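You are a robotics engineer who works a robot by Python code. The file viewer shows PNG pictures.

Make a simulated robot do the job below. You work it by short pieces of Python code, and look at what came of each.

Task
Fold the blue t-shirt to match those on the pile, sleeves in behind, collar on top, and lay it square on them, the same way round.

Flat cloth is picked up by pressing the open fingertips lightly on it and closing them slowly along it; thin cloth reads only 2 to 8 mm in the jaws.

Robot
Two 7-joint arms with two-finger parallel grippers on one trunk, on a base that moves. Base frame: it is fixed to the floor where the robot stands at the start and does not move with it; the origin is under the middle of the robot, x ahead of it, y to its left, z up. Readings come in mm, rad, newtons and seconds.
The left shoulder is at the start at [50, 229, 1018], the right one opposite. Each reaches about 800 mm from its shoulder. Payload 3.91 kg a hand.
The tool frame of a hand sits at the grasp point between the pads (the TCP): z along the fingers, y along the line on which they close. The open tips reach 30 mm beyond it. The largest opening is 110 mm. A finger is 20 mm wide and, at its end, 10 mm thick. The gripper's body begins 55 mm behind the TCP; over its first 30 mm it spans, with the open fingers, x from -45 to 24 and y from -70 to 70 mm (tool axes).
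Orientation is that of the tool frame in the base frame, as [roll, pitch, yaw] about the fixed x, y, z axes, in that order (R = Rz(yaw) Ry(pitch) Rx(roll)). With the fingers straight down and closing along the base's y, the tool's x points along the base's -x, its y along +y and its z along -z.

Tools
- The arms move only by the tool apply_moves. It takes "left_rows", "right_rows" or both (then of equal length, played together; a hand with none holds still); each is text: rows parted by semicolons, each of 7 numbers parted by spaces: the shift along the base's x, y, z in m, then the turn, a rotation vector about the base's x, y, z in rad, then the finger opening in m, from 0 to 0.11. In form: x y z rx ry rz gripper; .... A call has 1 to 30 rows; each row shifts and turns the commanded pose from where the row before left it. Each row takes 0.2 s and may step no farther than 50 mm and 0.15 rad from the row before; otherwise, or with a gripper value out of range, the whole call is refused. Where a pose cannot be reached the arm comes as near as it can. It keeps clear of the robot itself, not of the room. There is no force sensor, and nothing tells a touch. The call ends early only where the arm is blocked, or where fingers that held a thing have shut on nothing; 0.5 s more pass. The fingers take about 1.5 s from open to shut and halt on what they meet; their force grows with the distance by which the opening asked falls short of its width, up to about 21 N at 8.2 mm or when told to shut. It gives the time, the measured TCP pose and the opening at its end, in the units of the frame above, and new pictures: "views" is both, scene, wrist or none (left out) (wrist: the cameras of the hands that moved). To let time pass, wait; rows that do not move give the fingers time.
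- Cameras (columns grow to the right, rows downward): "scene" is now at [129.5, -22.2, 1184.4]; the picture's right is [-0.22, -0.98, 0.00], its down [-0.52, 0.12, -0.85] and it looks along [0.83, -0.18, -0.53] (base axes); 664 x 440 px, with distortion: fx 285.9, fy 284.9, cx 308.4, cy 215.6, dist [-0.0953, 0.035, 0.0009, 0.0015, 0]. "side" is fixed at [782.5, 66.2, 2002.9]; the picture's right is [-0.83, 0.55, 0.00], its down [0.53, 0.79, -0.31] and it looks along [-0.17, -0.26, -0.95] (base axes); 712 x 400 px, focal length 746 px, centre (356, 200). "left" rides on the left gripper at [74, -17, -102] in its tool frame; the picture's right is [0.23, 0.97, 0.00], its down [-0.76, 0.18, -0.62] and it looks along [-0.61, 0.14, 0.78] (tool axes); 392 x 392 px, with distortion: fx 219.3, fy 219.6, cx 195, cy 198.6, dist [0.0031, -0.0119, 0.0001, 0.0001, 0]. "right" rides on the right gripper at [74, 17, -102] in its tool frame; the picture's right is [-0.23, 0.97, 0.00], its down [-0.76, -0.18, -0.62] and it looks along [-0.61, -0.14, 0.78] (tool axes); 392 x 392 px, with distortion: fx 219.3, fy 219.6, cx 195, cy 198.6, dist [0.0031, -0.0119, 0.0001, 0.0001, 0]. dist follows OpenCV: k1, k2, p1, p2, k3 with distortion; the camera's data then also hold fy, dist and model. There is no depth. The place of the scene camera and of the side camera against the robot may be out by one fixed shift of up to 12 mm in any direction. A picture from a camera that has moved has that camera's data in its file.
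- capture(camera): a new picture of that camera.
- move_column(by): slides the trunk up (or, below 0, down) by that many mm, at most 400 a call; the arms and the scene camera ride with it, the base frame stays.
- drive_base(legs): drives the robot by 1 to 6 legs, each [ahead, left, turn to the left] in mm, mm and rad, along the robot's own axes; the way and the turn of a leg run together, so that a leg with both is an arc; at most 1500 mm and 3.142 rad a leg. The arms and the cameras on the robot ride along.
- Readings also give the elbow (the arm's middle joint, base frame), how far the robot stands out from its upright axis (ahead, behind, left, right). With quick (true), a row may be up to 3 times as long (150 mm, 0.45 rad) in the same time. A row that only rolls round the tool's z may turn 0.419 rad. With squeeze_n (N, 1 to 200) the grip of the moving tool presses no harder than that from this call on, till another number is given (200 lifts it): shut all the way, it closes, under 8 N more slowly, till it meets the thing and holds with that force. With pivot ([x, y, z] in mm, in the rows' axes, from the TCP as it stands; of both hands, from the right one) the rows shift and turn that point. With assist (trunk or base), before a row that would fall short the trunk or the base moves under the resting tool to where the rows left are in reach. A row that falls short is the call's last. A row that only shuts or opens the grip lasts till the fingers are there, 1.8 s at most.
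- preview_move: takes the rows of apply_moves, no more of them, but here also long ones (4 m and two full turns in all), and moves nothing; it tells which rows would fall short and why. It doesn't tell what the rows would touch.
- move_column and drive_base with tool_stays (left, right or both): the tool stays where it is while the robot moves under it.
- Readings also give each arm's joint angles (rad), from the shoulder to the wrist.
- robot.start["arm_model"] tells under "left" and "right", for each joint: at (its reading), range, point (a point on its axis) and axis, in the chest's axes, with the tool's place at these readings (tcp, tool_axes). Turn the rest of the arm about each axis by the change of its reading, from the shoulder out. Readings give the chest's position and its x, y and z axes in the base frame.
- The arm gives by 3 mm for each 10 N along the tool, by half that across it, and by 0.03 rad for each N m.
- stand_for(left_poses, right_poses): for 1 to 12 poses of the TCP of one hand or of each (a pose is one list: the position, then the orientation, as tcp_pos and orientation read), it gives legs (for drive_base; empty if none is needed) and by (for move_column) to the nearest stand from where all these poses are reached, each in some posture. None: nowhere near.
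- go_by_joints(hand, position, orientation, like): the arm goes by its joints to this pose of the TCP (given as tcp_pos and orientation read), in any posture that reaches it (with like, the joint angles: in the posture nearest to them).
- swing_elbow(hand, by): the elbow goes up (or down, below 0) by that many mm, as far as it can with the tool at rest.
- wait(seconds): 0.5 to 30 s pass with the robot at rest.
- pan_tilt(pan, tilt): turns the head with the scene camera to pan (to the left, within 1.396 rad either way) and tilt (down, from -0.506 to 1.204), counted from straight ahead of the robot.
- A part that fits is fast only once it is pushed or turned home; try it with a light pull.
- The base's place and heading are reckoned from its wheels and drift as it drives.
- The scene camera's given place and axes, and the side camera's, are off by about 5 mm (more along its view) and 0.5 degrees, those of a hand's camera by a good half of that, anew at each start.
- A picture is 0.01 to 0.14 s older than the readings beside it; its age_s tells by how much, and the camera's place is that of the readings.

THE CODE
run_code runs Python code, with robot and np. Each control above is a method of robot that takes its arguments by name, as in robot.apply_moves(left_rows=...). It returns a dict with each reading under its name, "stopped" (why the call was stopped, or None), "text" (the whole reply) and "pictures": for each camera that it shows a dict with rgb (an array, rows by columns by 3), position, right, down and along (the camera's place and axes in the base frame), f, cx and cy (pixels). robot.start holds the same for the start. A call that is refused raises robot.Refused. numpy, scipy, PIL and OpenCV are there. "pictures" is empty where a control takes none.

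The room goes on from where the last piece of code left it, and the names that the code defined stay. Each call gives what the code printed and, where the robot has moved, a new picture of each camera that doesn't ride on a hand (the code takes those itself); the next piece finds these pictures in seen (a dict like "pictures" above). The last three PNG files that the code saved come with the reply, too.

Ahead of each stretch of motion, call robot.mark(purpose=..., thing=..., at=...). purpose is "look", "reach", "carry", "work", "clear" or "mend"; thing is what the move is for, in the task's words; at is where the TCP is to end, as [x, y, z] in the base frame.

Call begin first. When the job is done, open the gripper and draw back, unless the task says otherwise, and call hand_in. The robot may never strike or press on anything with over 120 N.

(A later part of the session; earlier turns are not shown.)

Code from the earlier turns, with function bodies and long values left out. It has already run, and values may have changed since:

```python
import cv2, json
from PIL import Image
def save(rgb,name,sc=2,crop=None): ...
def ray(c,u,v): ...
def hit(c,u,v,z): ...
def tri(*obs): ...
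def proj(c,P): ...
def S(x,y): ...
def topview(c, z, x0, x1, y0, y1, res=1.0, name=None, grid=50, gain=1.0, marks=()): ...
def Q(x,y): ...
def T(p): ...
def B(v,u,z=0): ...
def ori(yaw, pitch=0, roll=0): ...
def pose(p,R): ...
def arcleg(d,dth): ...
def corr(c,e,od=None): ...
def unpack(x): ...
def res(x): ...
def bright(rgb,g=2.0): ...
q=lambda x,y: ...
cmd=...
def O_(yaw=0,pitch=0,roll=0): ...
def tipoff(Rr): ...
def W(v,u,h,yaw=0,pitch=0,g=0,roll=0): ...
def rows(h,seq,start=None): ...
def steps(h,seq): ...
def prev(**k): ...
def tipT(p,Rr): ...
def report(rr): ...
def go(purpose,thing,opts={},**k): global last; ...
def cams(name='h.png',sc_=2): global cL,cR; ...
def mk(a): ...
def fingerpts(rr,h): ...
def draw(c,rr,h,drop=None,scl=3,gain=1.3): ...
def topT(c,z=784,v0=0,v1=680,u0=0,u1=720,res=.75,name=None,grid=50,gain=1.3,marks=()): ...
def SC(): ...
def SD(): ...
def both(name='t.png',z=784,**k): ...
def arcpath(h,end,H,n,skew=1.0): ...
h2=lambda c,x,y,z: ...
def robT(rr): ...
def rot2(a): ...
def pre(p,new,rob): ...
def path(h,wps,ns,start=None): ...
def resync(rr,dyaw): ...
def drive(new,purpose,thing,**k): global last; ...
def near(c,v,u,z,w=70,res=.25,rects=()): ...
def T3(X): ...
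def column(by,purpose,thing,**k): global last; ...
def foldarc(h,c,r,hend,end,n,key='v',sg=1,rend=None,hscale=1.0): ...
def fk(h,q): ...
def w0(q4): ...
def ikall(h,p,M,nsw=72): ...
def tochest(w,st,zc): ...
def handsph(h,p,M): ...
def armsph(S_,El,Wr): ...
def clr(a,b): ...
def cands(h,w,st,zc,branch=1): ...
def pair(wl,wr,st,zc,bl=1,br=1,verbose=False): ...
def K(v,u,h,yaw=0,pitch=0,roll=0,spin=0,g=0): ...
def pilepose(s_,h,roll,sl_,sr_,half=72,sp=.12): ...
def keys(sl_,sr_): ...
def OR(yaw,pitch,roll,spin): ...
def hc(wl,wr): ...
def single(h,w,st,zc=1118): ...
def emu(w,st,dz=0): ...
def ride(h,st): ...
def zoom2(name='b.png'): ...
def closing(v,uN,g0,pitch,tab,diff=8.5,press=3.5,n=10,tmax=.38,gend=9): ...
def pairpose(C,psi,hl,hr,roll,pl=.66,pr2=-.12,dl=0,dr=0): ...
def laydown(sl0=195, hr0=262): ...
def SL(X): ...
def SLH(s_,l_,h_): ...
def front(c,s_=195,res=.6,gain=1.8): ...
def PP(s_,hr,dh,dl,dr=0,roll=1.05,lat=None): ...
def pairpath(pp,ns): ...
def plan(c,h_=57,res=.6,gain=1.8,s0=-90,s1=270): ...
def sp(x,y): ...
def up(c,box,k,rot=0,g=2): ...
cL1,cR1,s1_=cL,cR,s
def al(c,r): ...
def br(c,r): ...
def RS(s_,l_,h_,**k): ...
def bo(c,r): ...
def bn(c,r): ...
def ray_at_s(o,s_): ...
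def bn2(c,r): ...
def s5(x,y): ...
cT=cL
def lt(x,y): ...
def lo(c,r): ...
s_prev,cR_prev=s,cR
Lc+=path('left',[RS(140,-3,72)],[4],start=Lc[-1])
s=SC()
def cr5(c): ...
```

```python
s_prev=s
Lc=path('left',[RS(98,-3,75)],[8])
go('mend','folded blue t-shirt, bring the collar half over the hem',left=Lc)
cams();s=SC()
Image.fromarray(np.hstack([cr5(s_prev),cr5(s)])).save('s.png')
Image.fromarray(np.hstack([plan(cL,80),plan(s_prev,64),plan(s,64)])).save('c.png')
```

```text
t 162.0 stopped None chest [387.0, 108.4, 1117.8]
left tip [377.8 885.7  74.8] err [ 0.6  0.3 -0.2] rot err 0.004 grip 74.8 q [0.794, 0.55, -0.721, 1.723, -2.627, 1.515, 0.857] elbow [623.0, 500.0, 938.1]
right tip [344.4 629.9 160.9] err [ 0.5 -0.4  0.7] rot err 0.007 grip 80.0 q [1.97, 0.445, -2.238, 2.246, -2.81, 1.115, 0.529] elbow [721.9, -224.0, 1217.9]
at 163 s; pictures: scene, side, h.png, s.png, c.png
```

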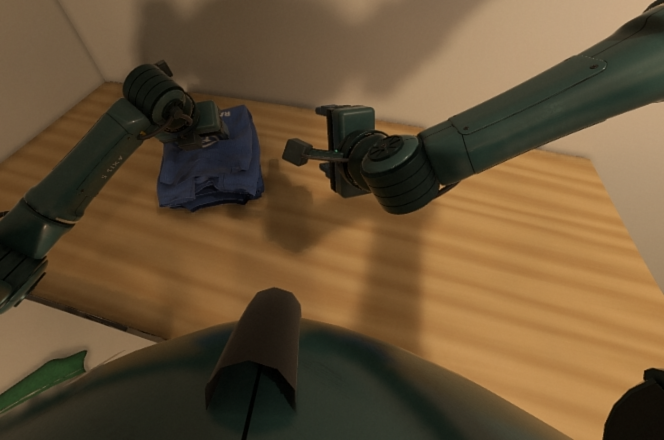

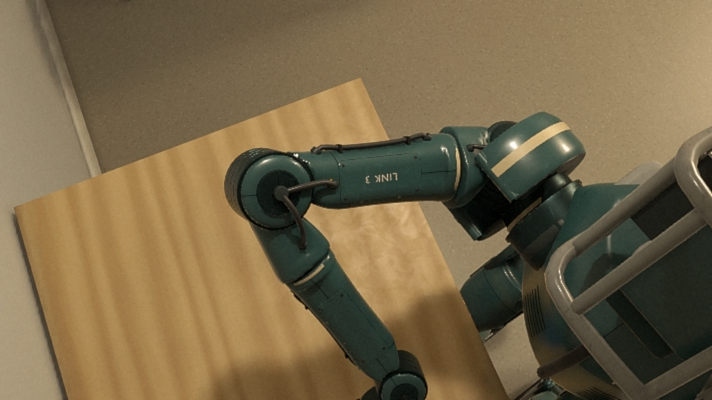

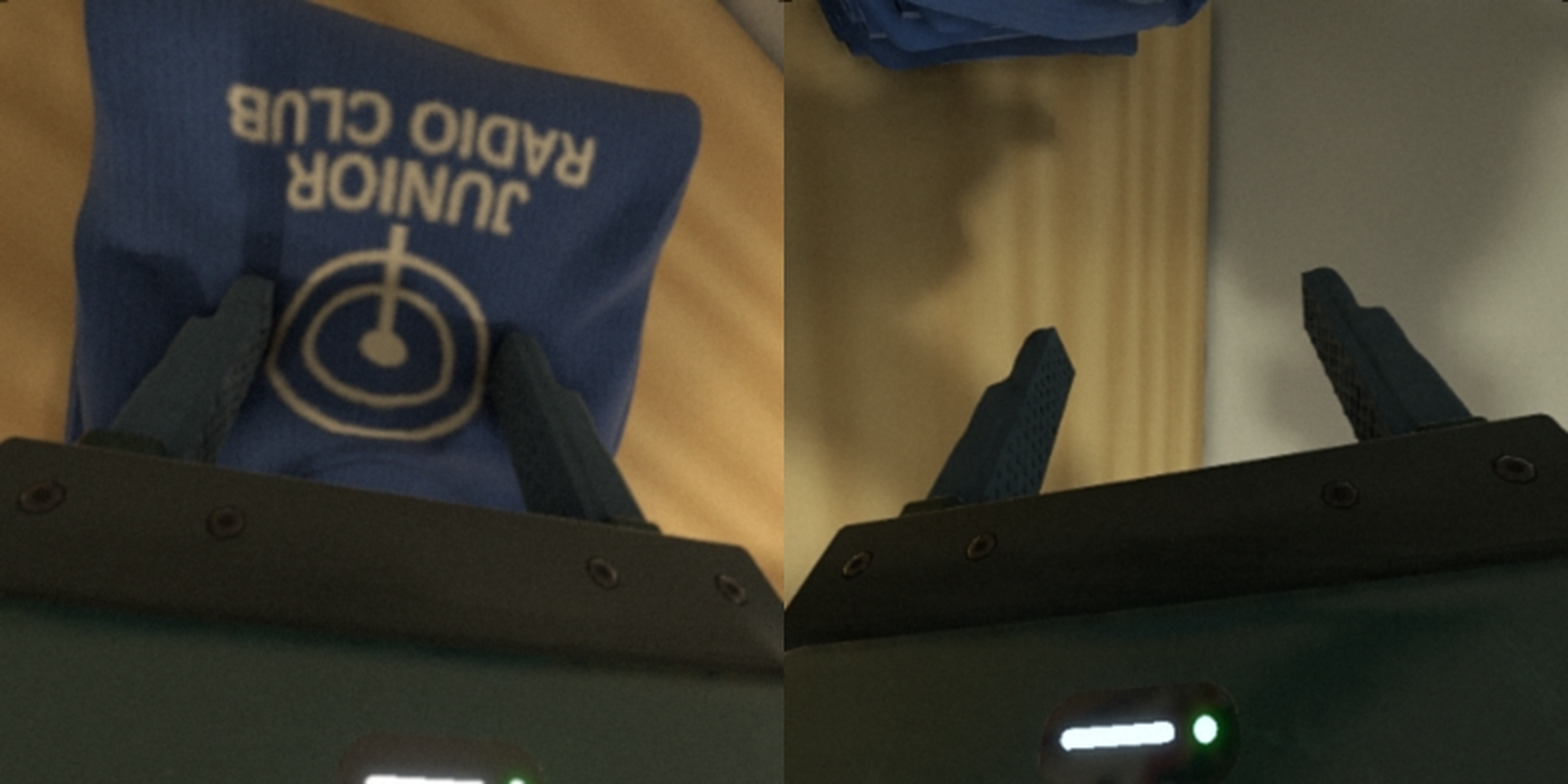

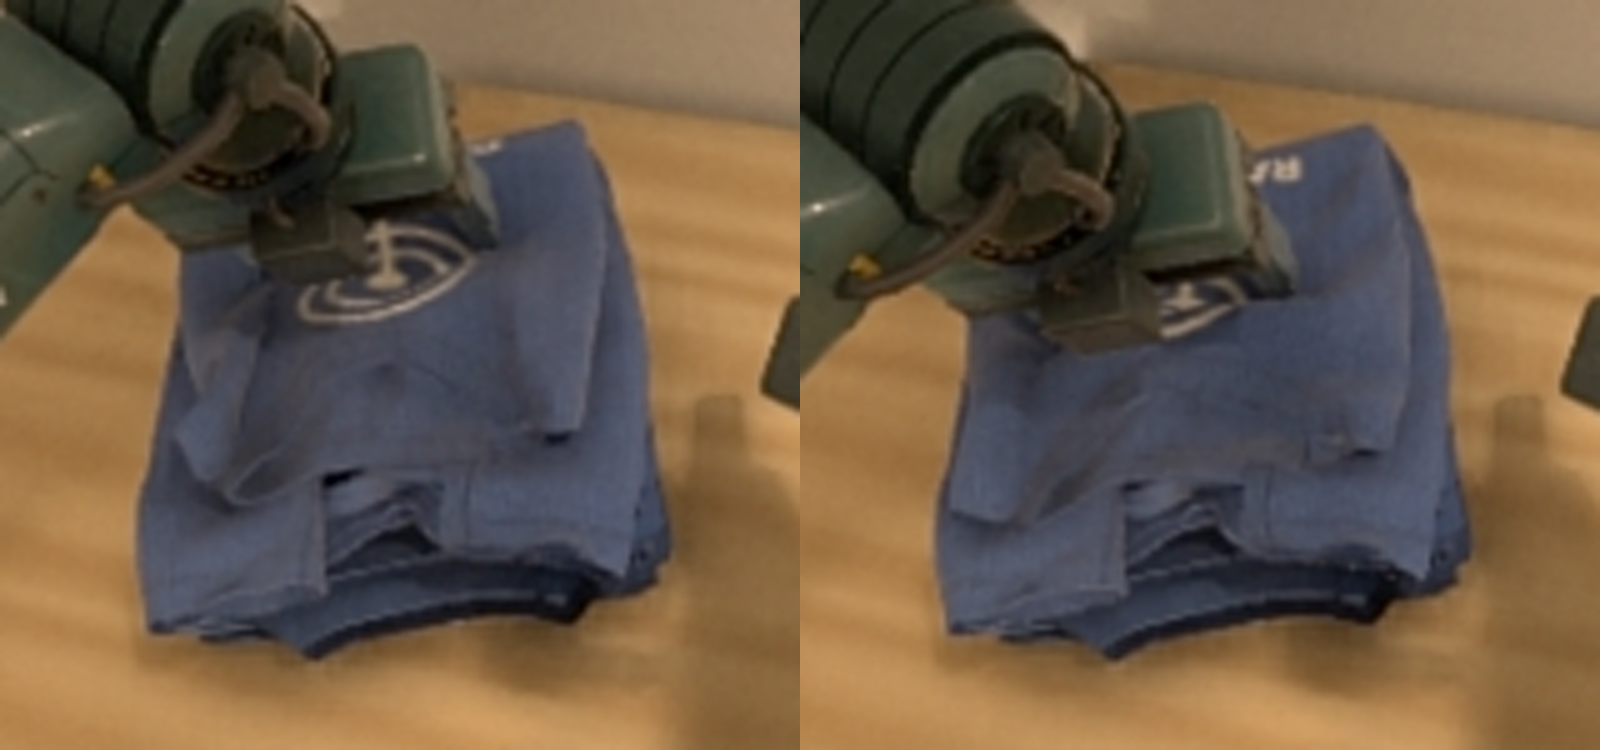

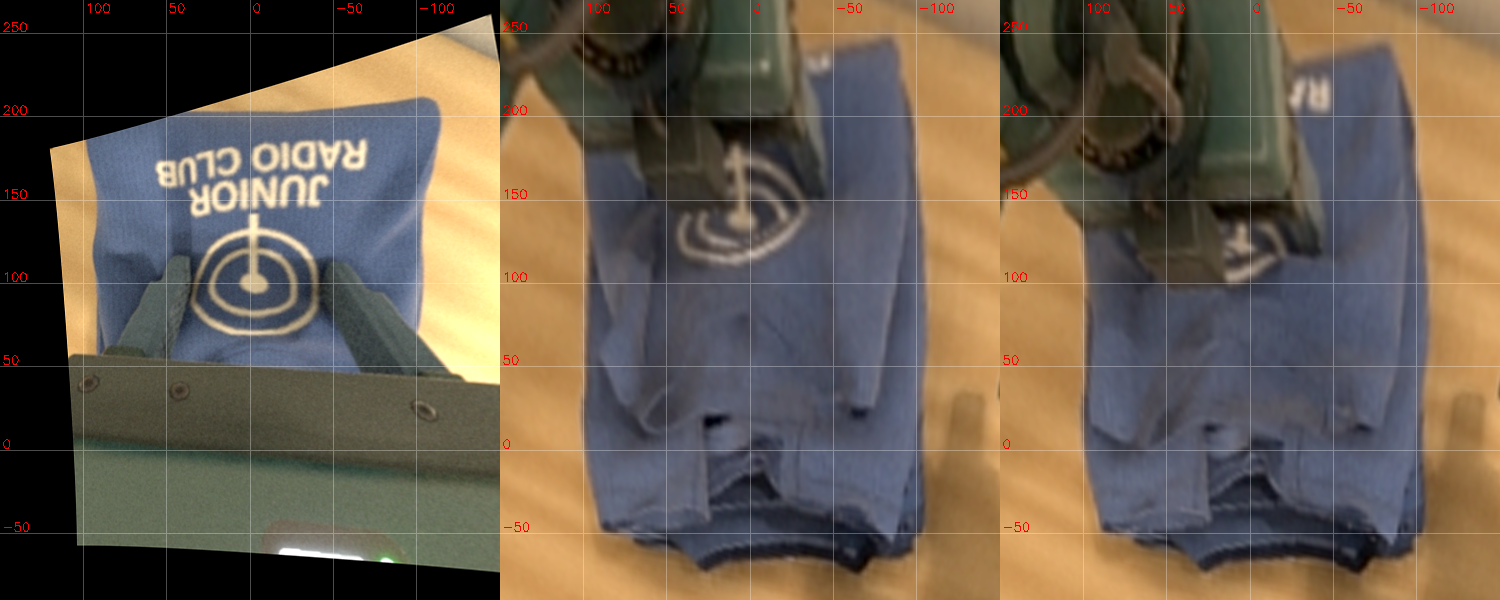

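```python
Lb=path('left',[RS(100,-3,104),RS(146,-3,108),RS(150,-3,100)],[4,6,3])
Rb=path('right',[RS(-72,-70,112,g=45,roll=1.17),RS(-62,-18,92,g=36,roll=1.22),RS(-42,-9,85,g=34)],[7,4,2])
print([hc(l,r) for l,r in zip(Lb,Rb)])
L2=path('left',[RS(150,-3,76),RS(115,-3,76)],[3,4],start=Lb[-1]);R2=path('right',[RS(14,-9,80),RS(-22,-9,80)],[3,4],start=Rb[-1])
print([hc(l,r) for l,r in zip(L2,R2)])
rr=prev(left=Lb+L2,right=Rb+R2)
if 'every row' in rr['text']:
    go('mend','collar of the blue t-shirt',right=Rb,left=Lb)
    cams();s=SC();Image.fromarray(up(cR,(75,0,285,220),5,1)).save('b.png');Image.fromarray(cr5(s)).save('s.png')
```

```text
[136, 131, 130, 125, 124, 129, 131, 135, 138, 140, 138, 133, 122]
[95, 75, 67, 66, 63, 63, 68]
{'left': (np.float64(13.2), 0), 'right': (np.float64(28.7), 0.017)}
every row is in reach
t 166.1 stopped None chest [387.1, 108.4, 1119.9]
left tip [424.6 907.1  99.7] err [ 0.3 -0.1 -0.3] rot err 0.003 grip 74.8 q [0.93, 0.483, -0.719, 1.497, -2.585, 1.47, 0.75] elbow [653.0, 482.9, 963.9]
right tip [252.7 820.4  86. ] err [-0.2 -0.1  1. ] rot err 0.003 grip 35.6 q [1.583, -0.281, -2.171, 1.719, -2.875, 1.478, 0.648] elbow [736.0, -2.1, 1112.2]
at 166 s; pictures: scene, side, h.png, b.png, s.png
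```

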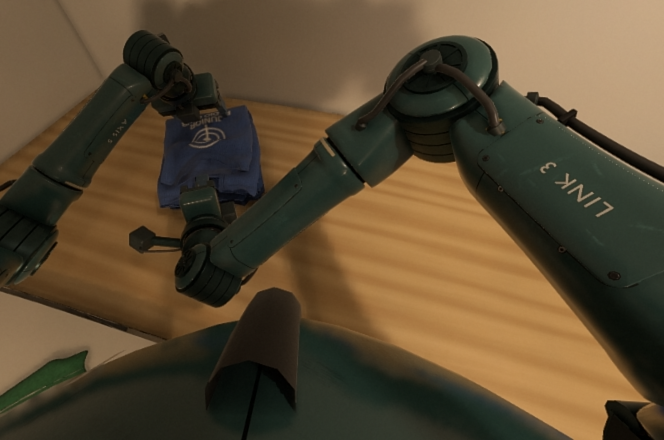

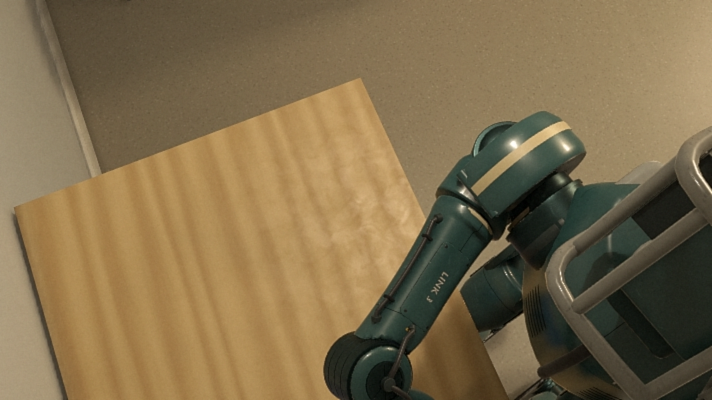

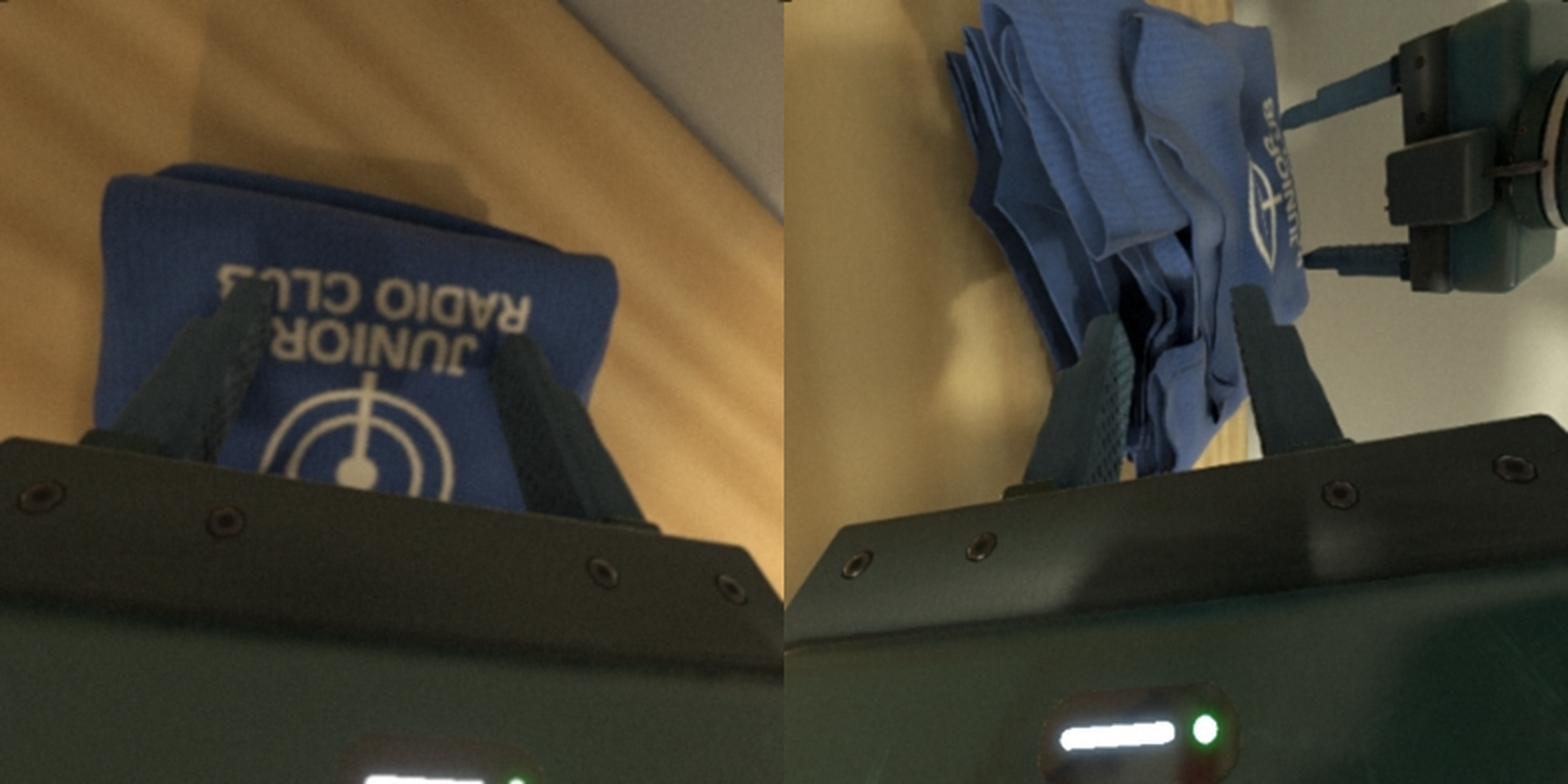

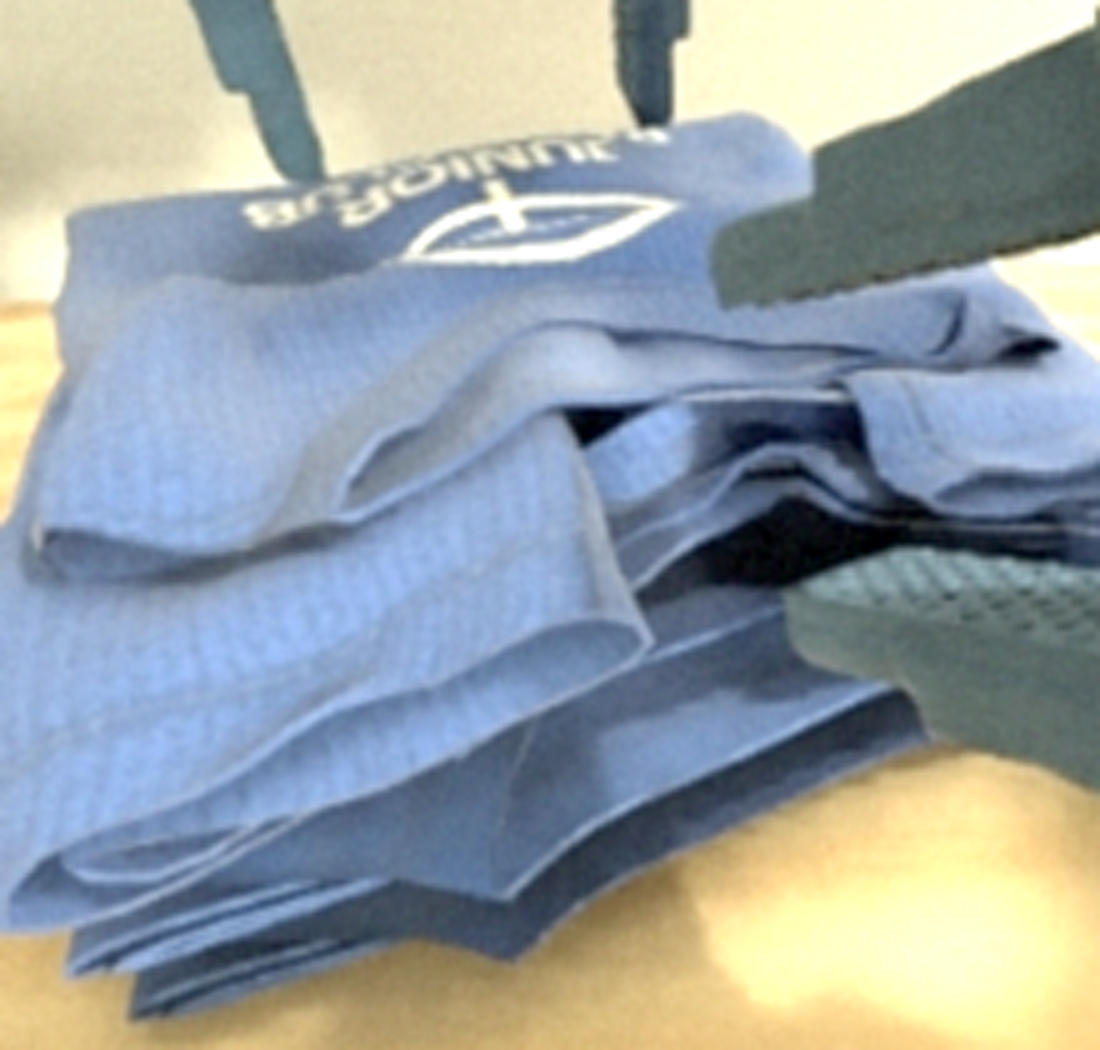

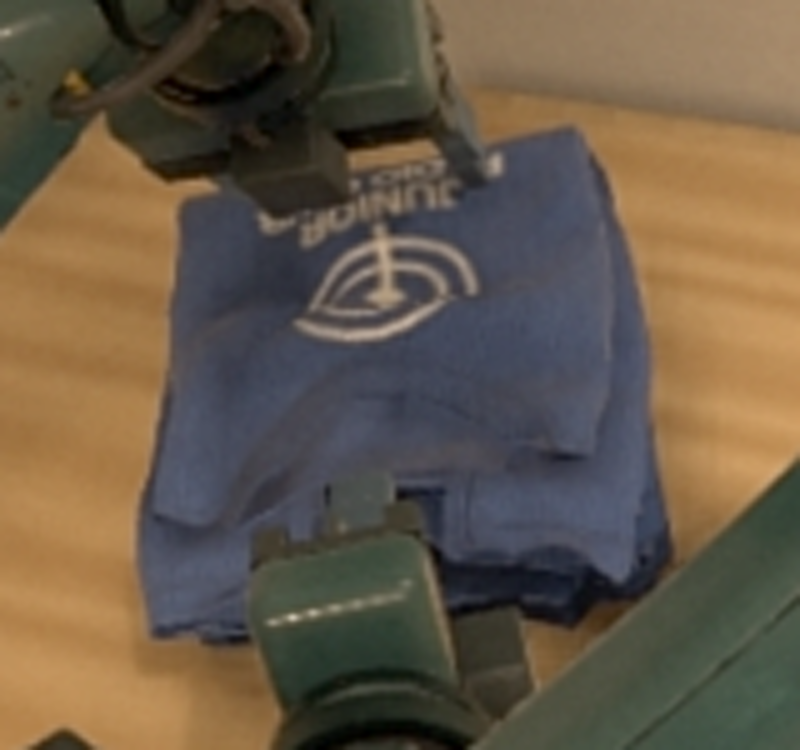

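```python
def p5(x,y): return (s_prev,130+x/5,80+y/5)
for n,o in (('archlow',[bn2(790,497),p5(405,530)]),('archtop',[bn2(790,448),p5(408,508)]),('hemL',[bn2(652,642),p5(326,595)]),('flapR',[bn2(845,380),s5(445,478)]),('flapRend',[bn2(930,508),s5(455,560)]),('shL',[bn2(38,530),s5(152,510)]),('neckL',[bn2(335,520),s5(232,522)]),('apex',[bn2(600,325),s5(372,397)]),('shR',[bn2(1055,342),s5(590,452)]),('hemcornerL',[bn2(8,922),s5(152,637)])):
    x=tri(*o);print(n,SL(x[0]),[float(k) for k in x[1]])
for n,o in (('band',bn2(720,392)),('band',bn2(790,388)),('pilecollar',bn2(780,612))): print(n,[ray_at_s(o,k) for k in (-25,-10,0,10)])
```

```text
archlow [-25.   -8.1  70.8] [1.2, 1.2]
archtop [-19.5 -10.9  76.5] [1.4, 1.4]
hemL [-48.6  21.4  68.5] [0.9, 0.9]
flapR [-10.  -25.7  81.9] [1.4, 1.4]
flapRend [-39.7 -25.4  69.9] [0.3, 0.3]
shL [-2.9 83.9 81.6] [1.6, 1.6]
neckL [-15.7  52.8  80.6] [2.4, 2.4]
apex [39.6  1.9 82.6] [2.0, 2.0]
shR [  0.8 -79.4  74.9] [0.6, 0.6]
hemcornerL [-41.8  91.   54.4] [1.3, 1.3]
band [array([-25. ,   0.6,  89.4]), array([-10. ,  -4.6,  83.2]), array([ 0. , -8.1, 79. ]), array([ 10. , -11.5,  74.8])]
band [array([-25. , -10.3,  87.7]), array([-10. , -16.6,  81.3]), array([  0. , -20.8,  77. ]), array([ 10. , -25. ,  72.7])]
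pilecollar [array([-25. ,  -5.8,  49.4]), array([-10. , -11.7,  38.9]), array([  0. , -15.6,  32. ]), array([ 10. , -19.5,  25. ])]
at 166 s; pictures: none, as the robot has not moved
```

```python
R=path('right',[RS(-20,-10,81),RS(10,-10,79)],[3,4])
R+=path('right',[dict(g=0)],[1],start=R[-1])
R+=[dict(R[-1]) for _ in range(3)]
print(steps('right',R))
go('mend','collar of the blue t-shirt',right=R)
cams();s=SC();Image.fromarray(up(cR,(75,0,285,220),5,1)).save('b.png');Image.fromarray(cr5(s)).save('s.png')
```

```text
(np.float64(7.6), 0)
t 169.2 stopped None chest [387.2, 108.4, 1119.9]
left tip [424.6 907.3  99.8] err [ 0.3  0.  -0.2] rot err 0.003 grip 74.8 q [0.93, 0.483, -0.719, 1.497, -2.585, 1.47, 0.75] elbow [653.0, 482.9, 963.9]
right tip [301.  842.2  80.6] err [0.8 0.3 1.5] rot err 0.004 grip 0.0 q [1.58, -0.279, -2.196, 1.543, -2.876, 1.304, 0.621] elbow [735.9, -3.1, 1110.9]
at 169 s; pictures: scene, side, h.png, b.png, s.png
```

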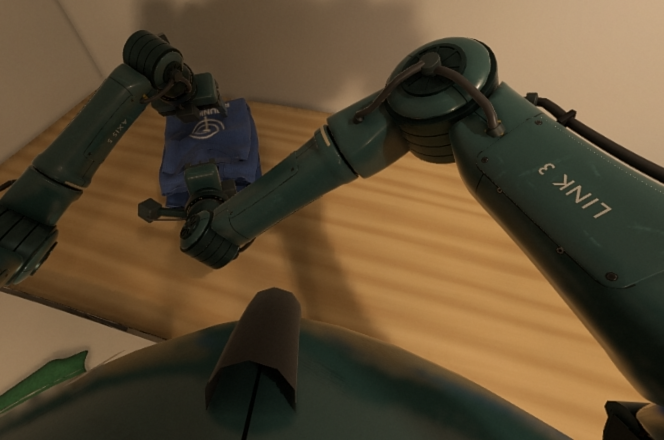

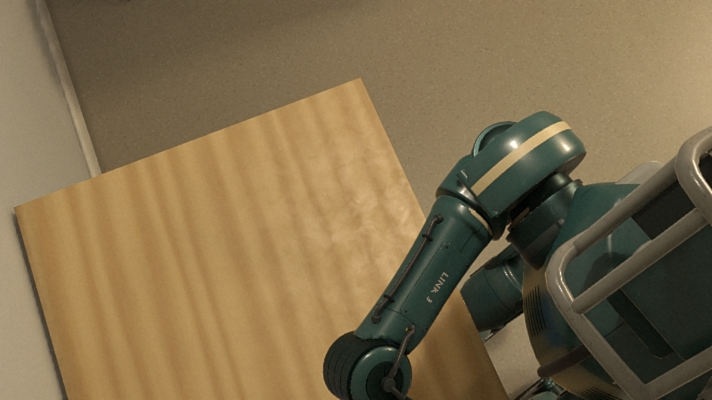

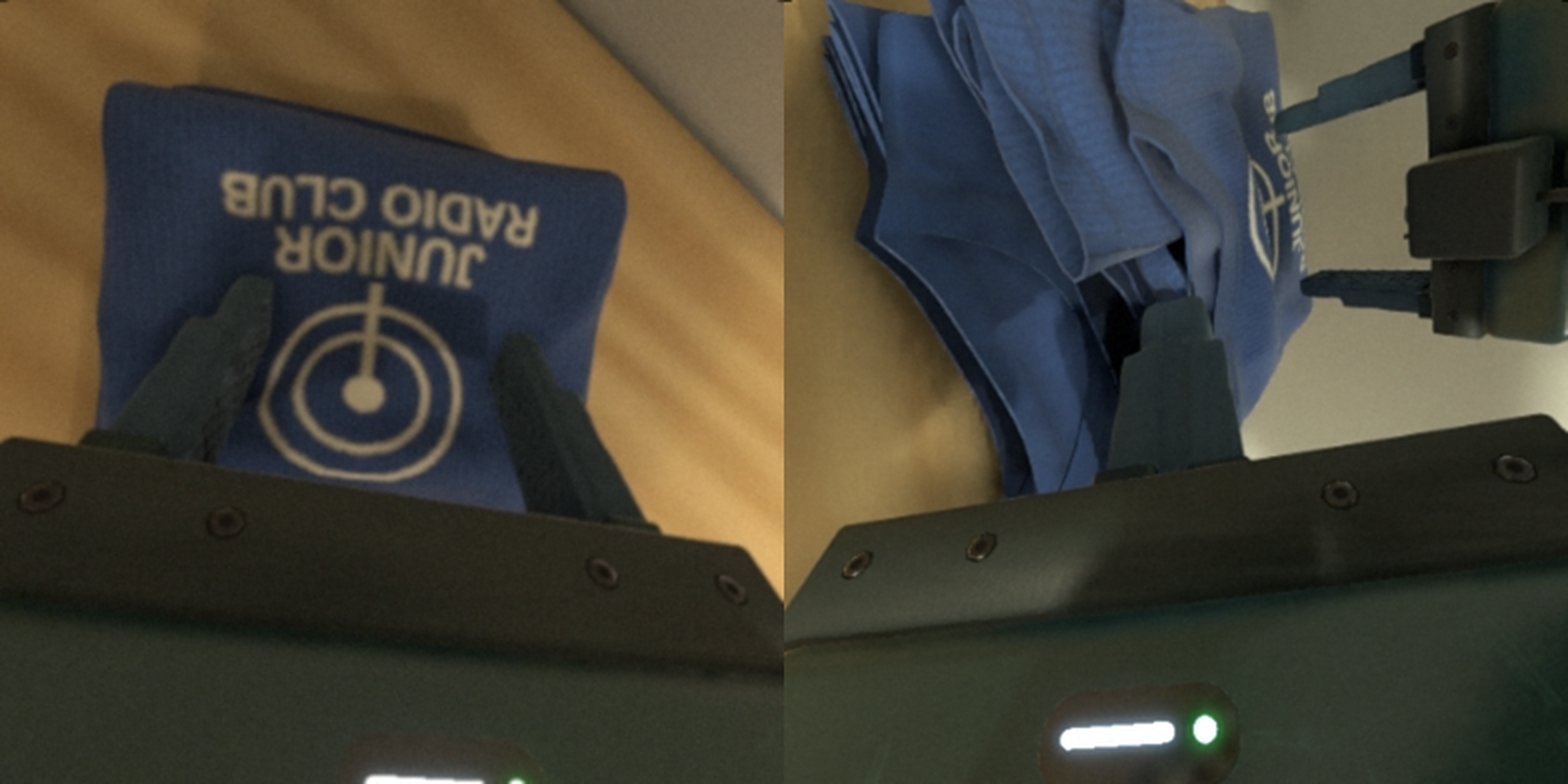

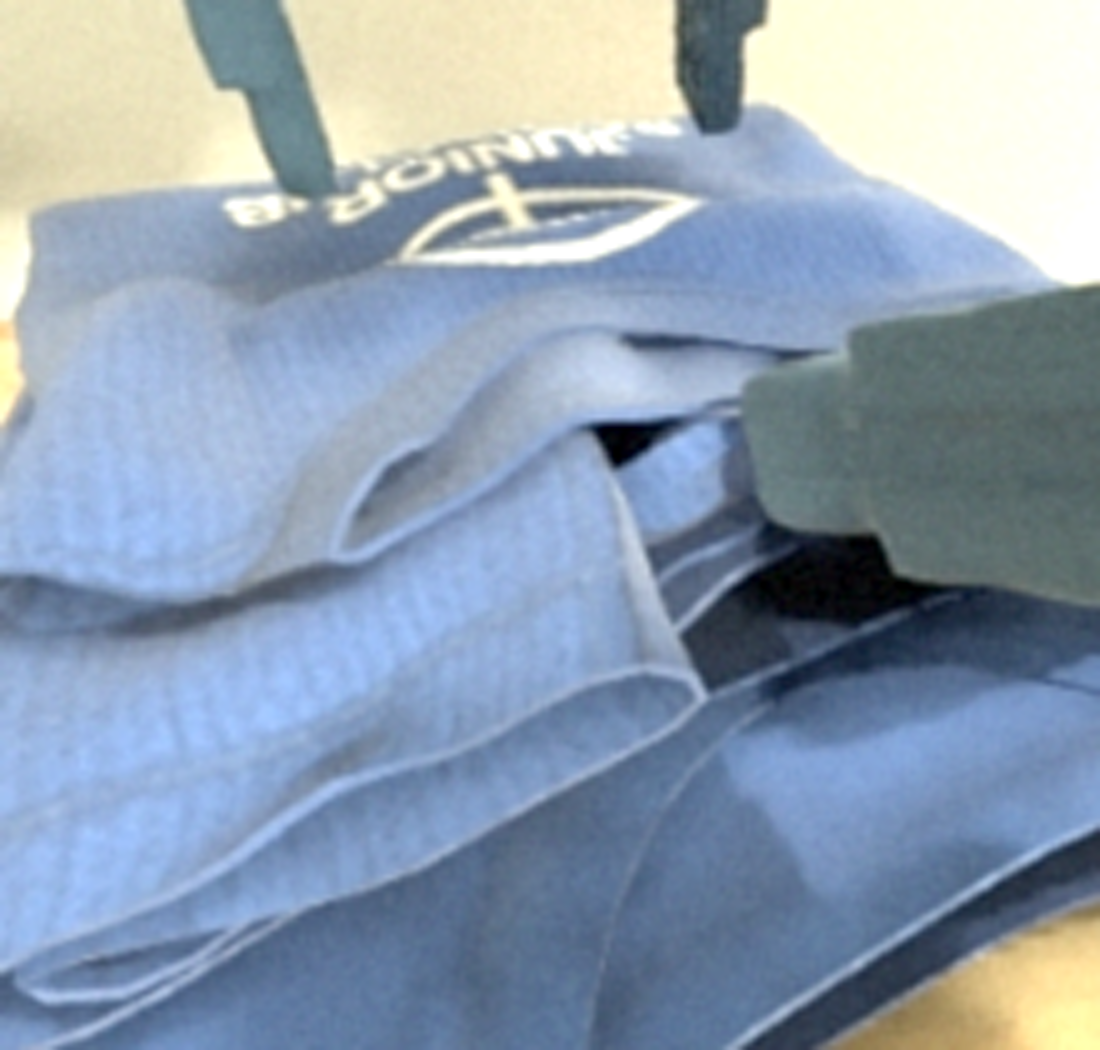

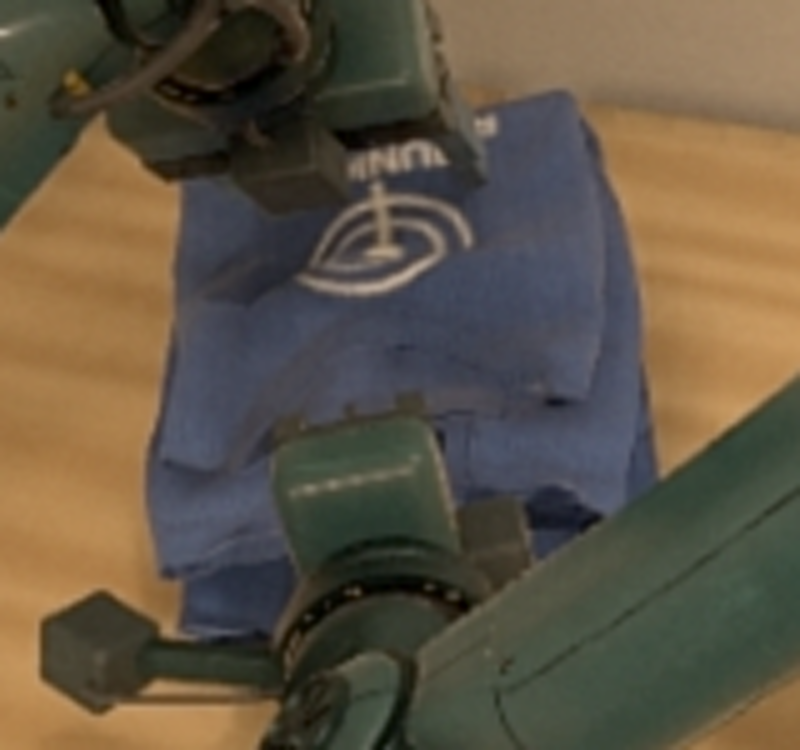

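```python
for n,o in (('hemL',[bn2(706,695),s5(305,545)]),('neckL',[bn2(332,563),s5(235,468)]),('apex',[bn2(610,332),s5(372,347)]),('print',[bn2(520,222),s5(380,256),(cL,362/2,395/2)]),('farR',[bn2(765,105),s5(570,92),(cL,620/2,178/2)])):
    x=tri(*o);print(n,SL(x[0]),[float(k) for k in x[1]])
def ray_at_h(o,h_):
    p,d=ray(*o);a=SL(p).astype(float);b=SL(p+d*200).astype(float);return np.round(a+(b-a)*(h_-a[2])/(b[2]-a[2]),1)
print('neck2 now',ray_at_h((cR,(876-784)/2,240/2),29),'neck1 now',ray_at_h((cR,(857-784)/2,240/2),10))
print('top collar now',[ray_at_h(bn2(*p),49.4) for p in ((720,690),(850,640),(965,597))])
print('far edge now',[ray_at_h((cL,x/2,y/2),48) for x,y in ((200,86),(330,108),(450,140))],'before',[ray_at_h((cT,x/2,y/2),48) for x,y in ((220,71),(340,95),(450,126))])
print('band',[ray_at_h(bn2(*p),82) for p in ((600,425),(680,418),(735,410))])
Image.fromarray(np.hstack([plan(cT,48),plan(cL,48),plan(cL,80)])).save('c.png')
Image.fromarray(np.hstack([plan(cR1,29,s0=-90,s1=150),plan(cR,29,s0=-90,s1=150),plan(cR,49,s0=-90,s1=150)])).save('a.png')
```

```text
hemL [-33.9  26.   81.9] [1.4, 1.4]
neckL [10.8 53.1 82.1] [2.5, 2.5]
apex [72.1  3.8 81.4] [1.1, 1.1]
print [132.3   1.6  85.6] [2.6, 2.8, 2.3]
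farR [229.7 -90.4  93.6] [3.9, 4.2, 3.1]
neck2 now [-38.6  43.3  29. ] neck1 now [-30.9  43.8  10. ]
top collar now [array([ 6.1, 11.4, 49.4]), array([ 7.1, -9. , 49.4]), array([  7.9, -29.5,  49.4])]
far edge now [array([250.5,  79.1,  48. ]), array([255. ,  25.2,  48. ]), array([254.6, -31.2,  48. ])] before [array([220.5,  80.2,  48. ]), array([224.1,  25.3,  48. ]), array([223.7, -30.5,  48. ])]
band [array([28.9, 16.8, 82. ]), array([25.5,  6.7, 82. ]), array([24.2, -0.9, 82. ])]
at 169 s; pictures: c.png, a.png
```

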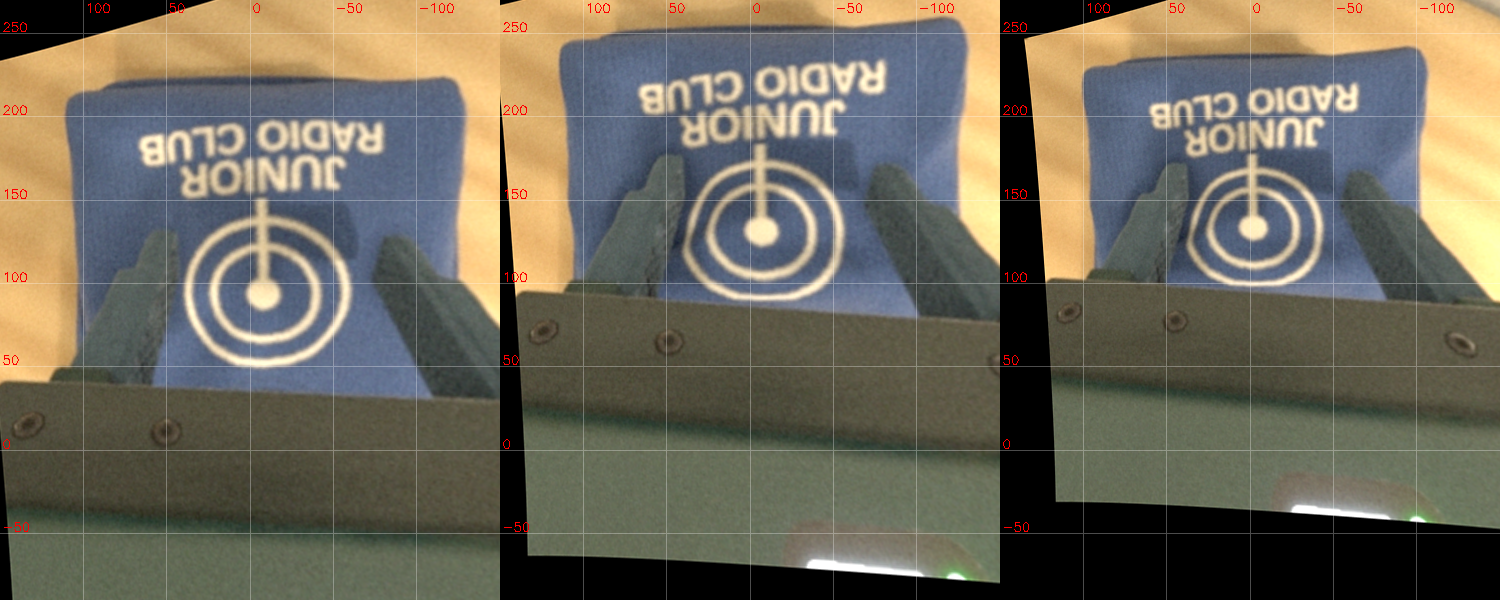

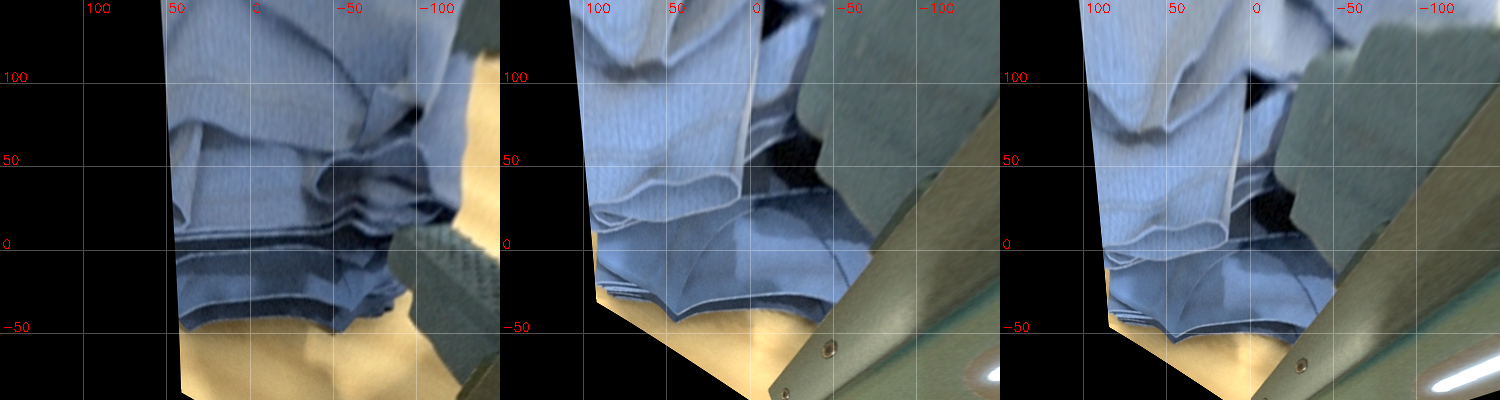

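```python
R=path('right',[RS(10,-3,92,g=22),RS(22,4,91),RS(28,5,86.5),RS(40,5,85.5)],[3,2,2,3])
print([hc(cmd['left'],w) for w in R],steps('right',R))
go('mend','collar of the blue t-shirt',right=R)
cams();s=SC();Image.fromarray(up(cR,(75,0,285,220),5,1)).save('b.png')
```

```text
[84, 80, 78, 74, 70, 70, 70, 68, 66, 64] (np.float64(7.3), 0)
t 171.7 stopped None chest [387.2, 108.4, 1119.9]
left tip [424.6 907.3  99.8] err [ 0.3  0.  -0.2] rot err 0.003 grip 74.8 q [0.929, 0.483, -0.719, 1.497, -2.585, 1.47, 0.75] elbow [653.0, 482.9, 963.9]
right tip [321.7 868.4  86.2] err [0.6 0.2 0.6] rot err 0.004 grip 22.0 q [1.567, -0.316, -2.175, 1.398, -2.848, 1.206, 0.565] elbow [732.0, 7.9, 1107.3]
at 172 s; pictures: scene, side, h.png, b.png
```

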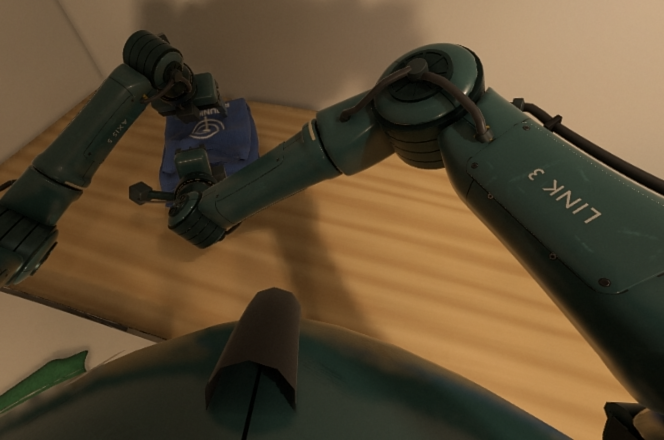

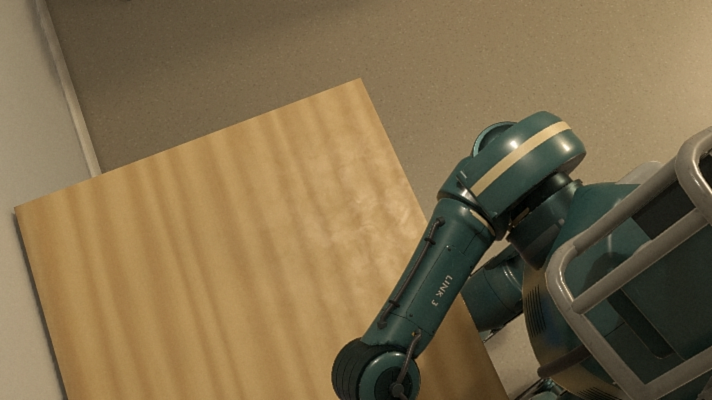

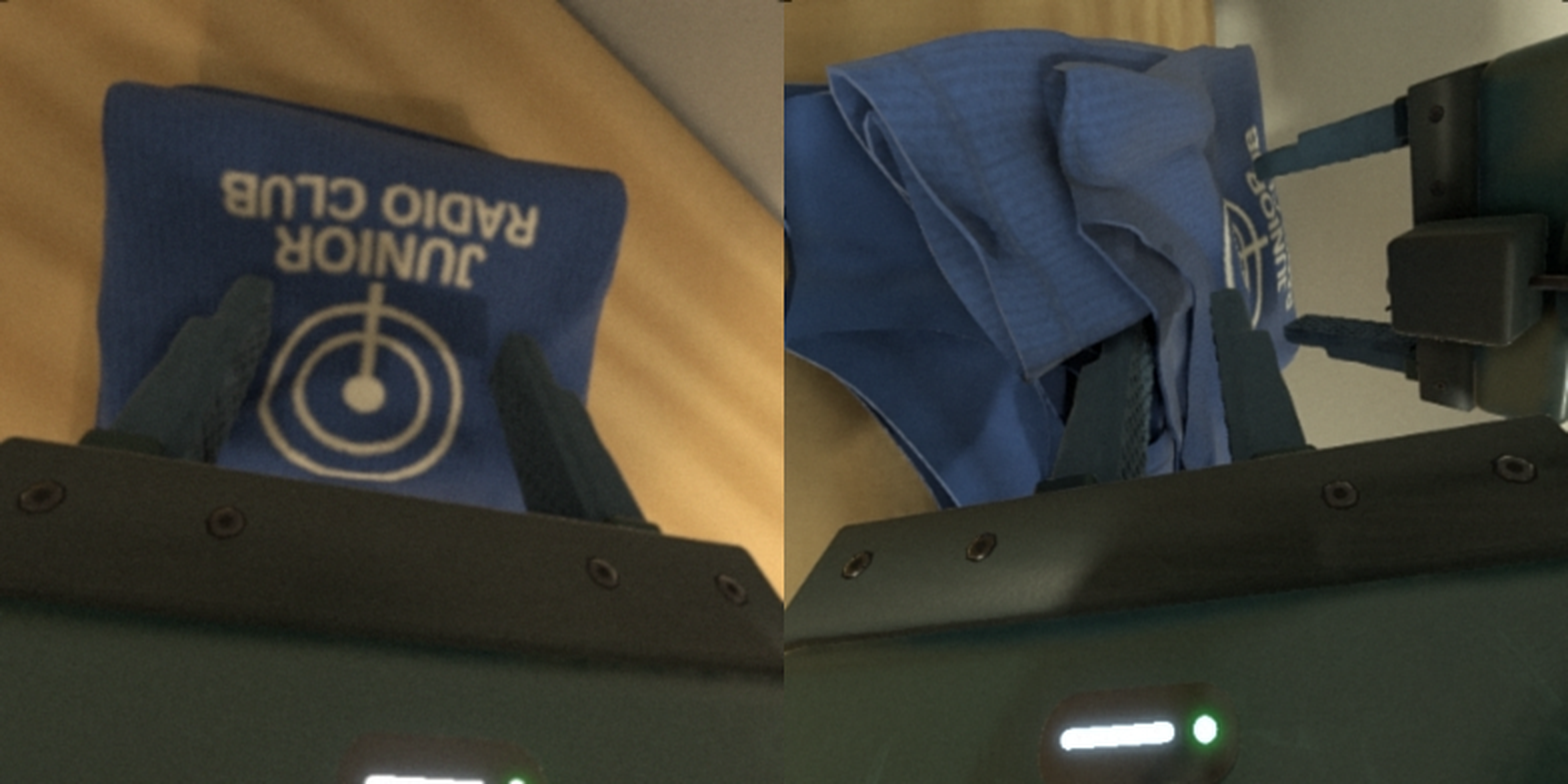

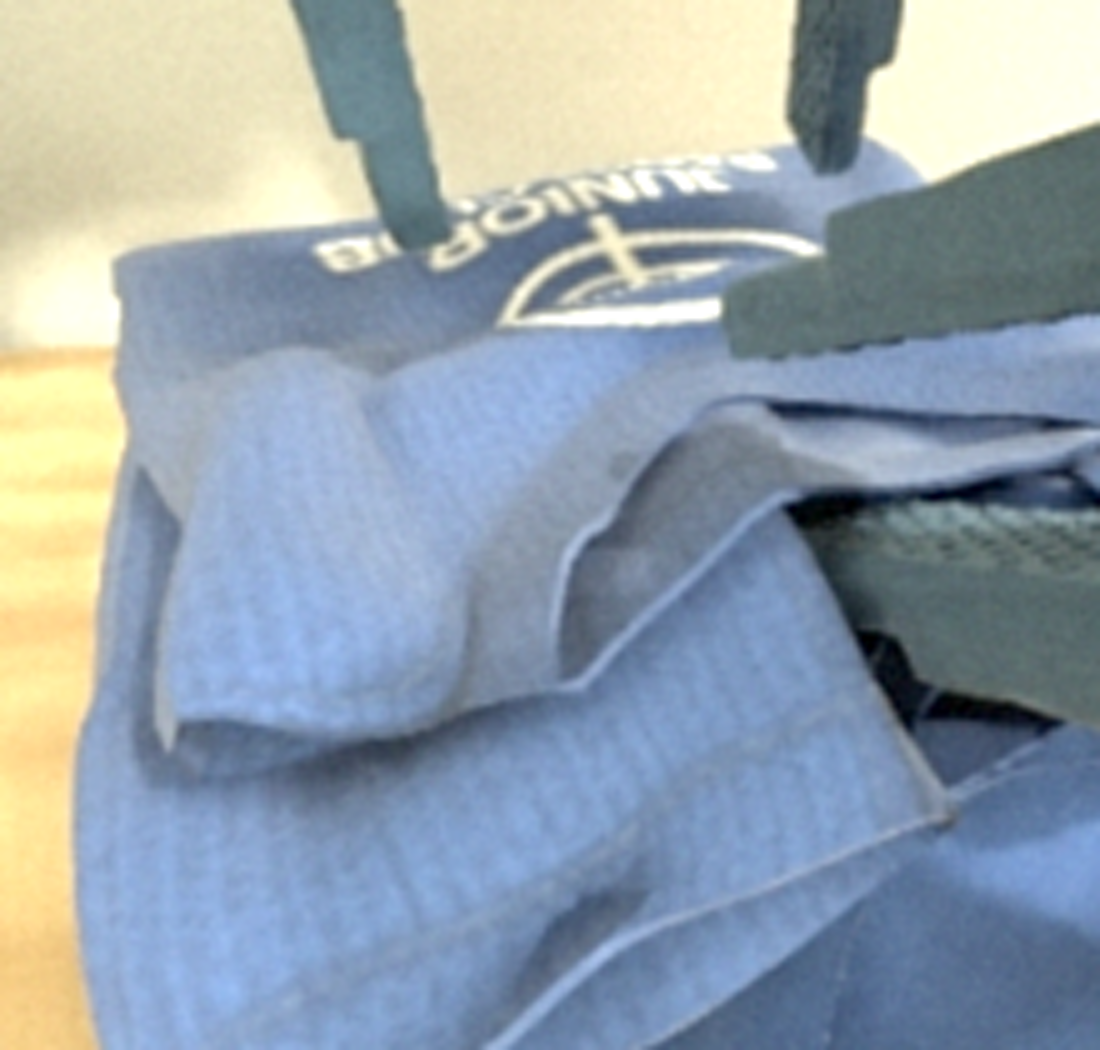

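```python
R=path('right',[RS(42,5,84.5,g=0)],[1]);R+=[dict(R[-1]) for _ in range(5)]
L=path('left',[RS(172,-3,105),RS(186,-3,94),RS(186,-3,76)],[2,2,2])
rr=prev(left=L,right=R)
go('mend','collar of the blue t-shirt',right=R,left=L)
cams();s=SC();Image.fromarray(up(cR,(75,0,285,220),5,1)).save('b.png')
```

```text
{'left': (np.float64(12.8), 0), 'right': (np.float64(2.2), 0)}
every row is in reach
t 173.5 stopped None chest [387.2, 108.4, 1117.8]
left tip [457.3 922.8  76.5] err [0.5 0.3 0.5] rot err 0.003 grip 74.8 q [0.965, 0.421, -0.724, 1.29, -2.601, 1.351, 0.67] elbow [666.0, 466.0, 966.1]
right tip [323.2 868.7  85.3] err [ 0.2 -0.2  0.8] rot err 0.003 grip 2.0 q [1.569, -0.314, -2.173, 1.396, -2.847, 1.201, 0.562] elbow [732.0, 6.9, 1105.7]
at 174 s; pictures: scene, side, h.png, b.png
```

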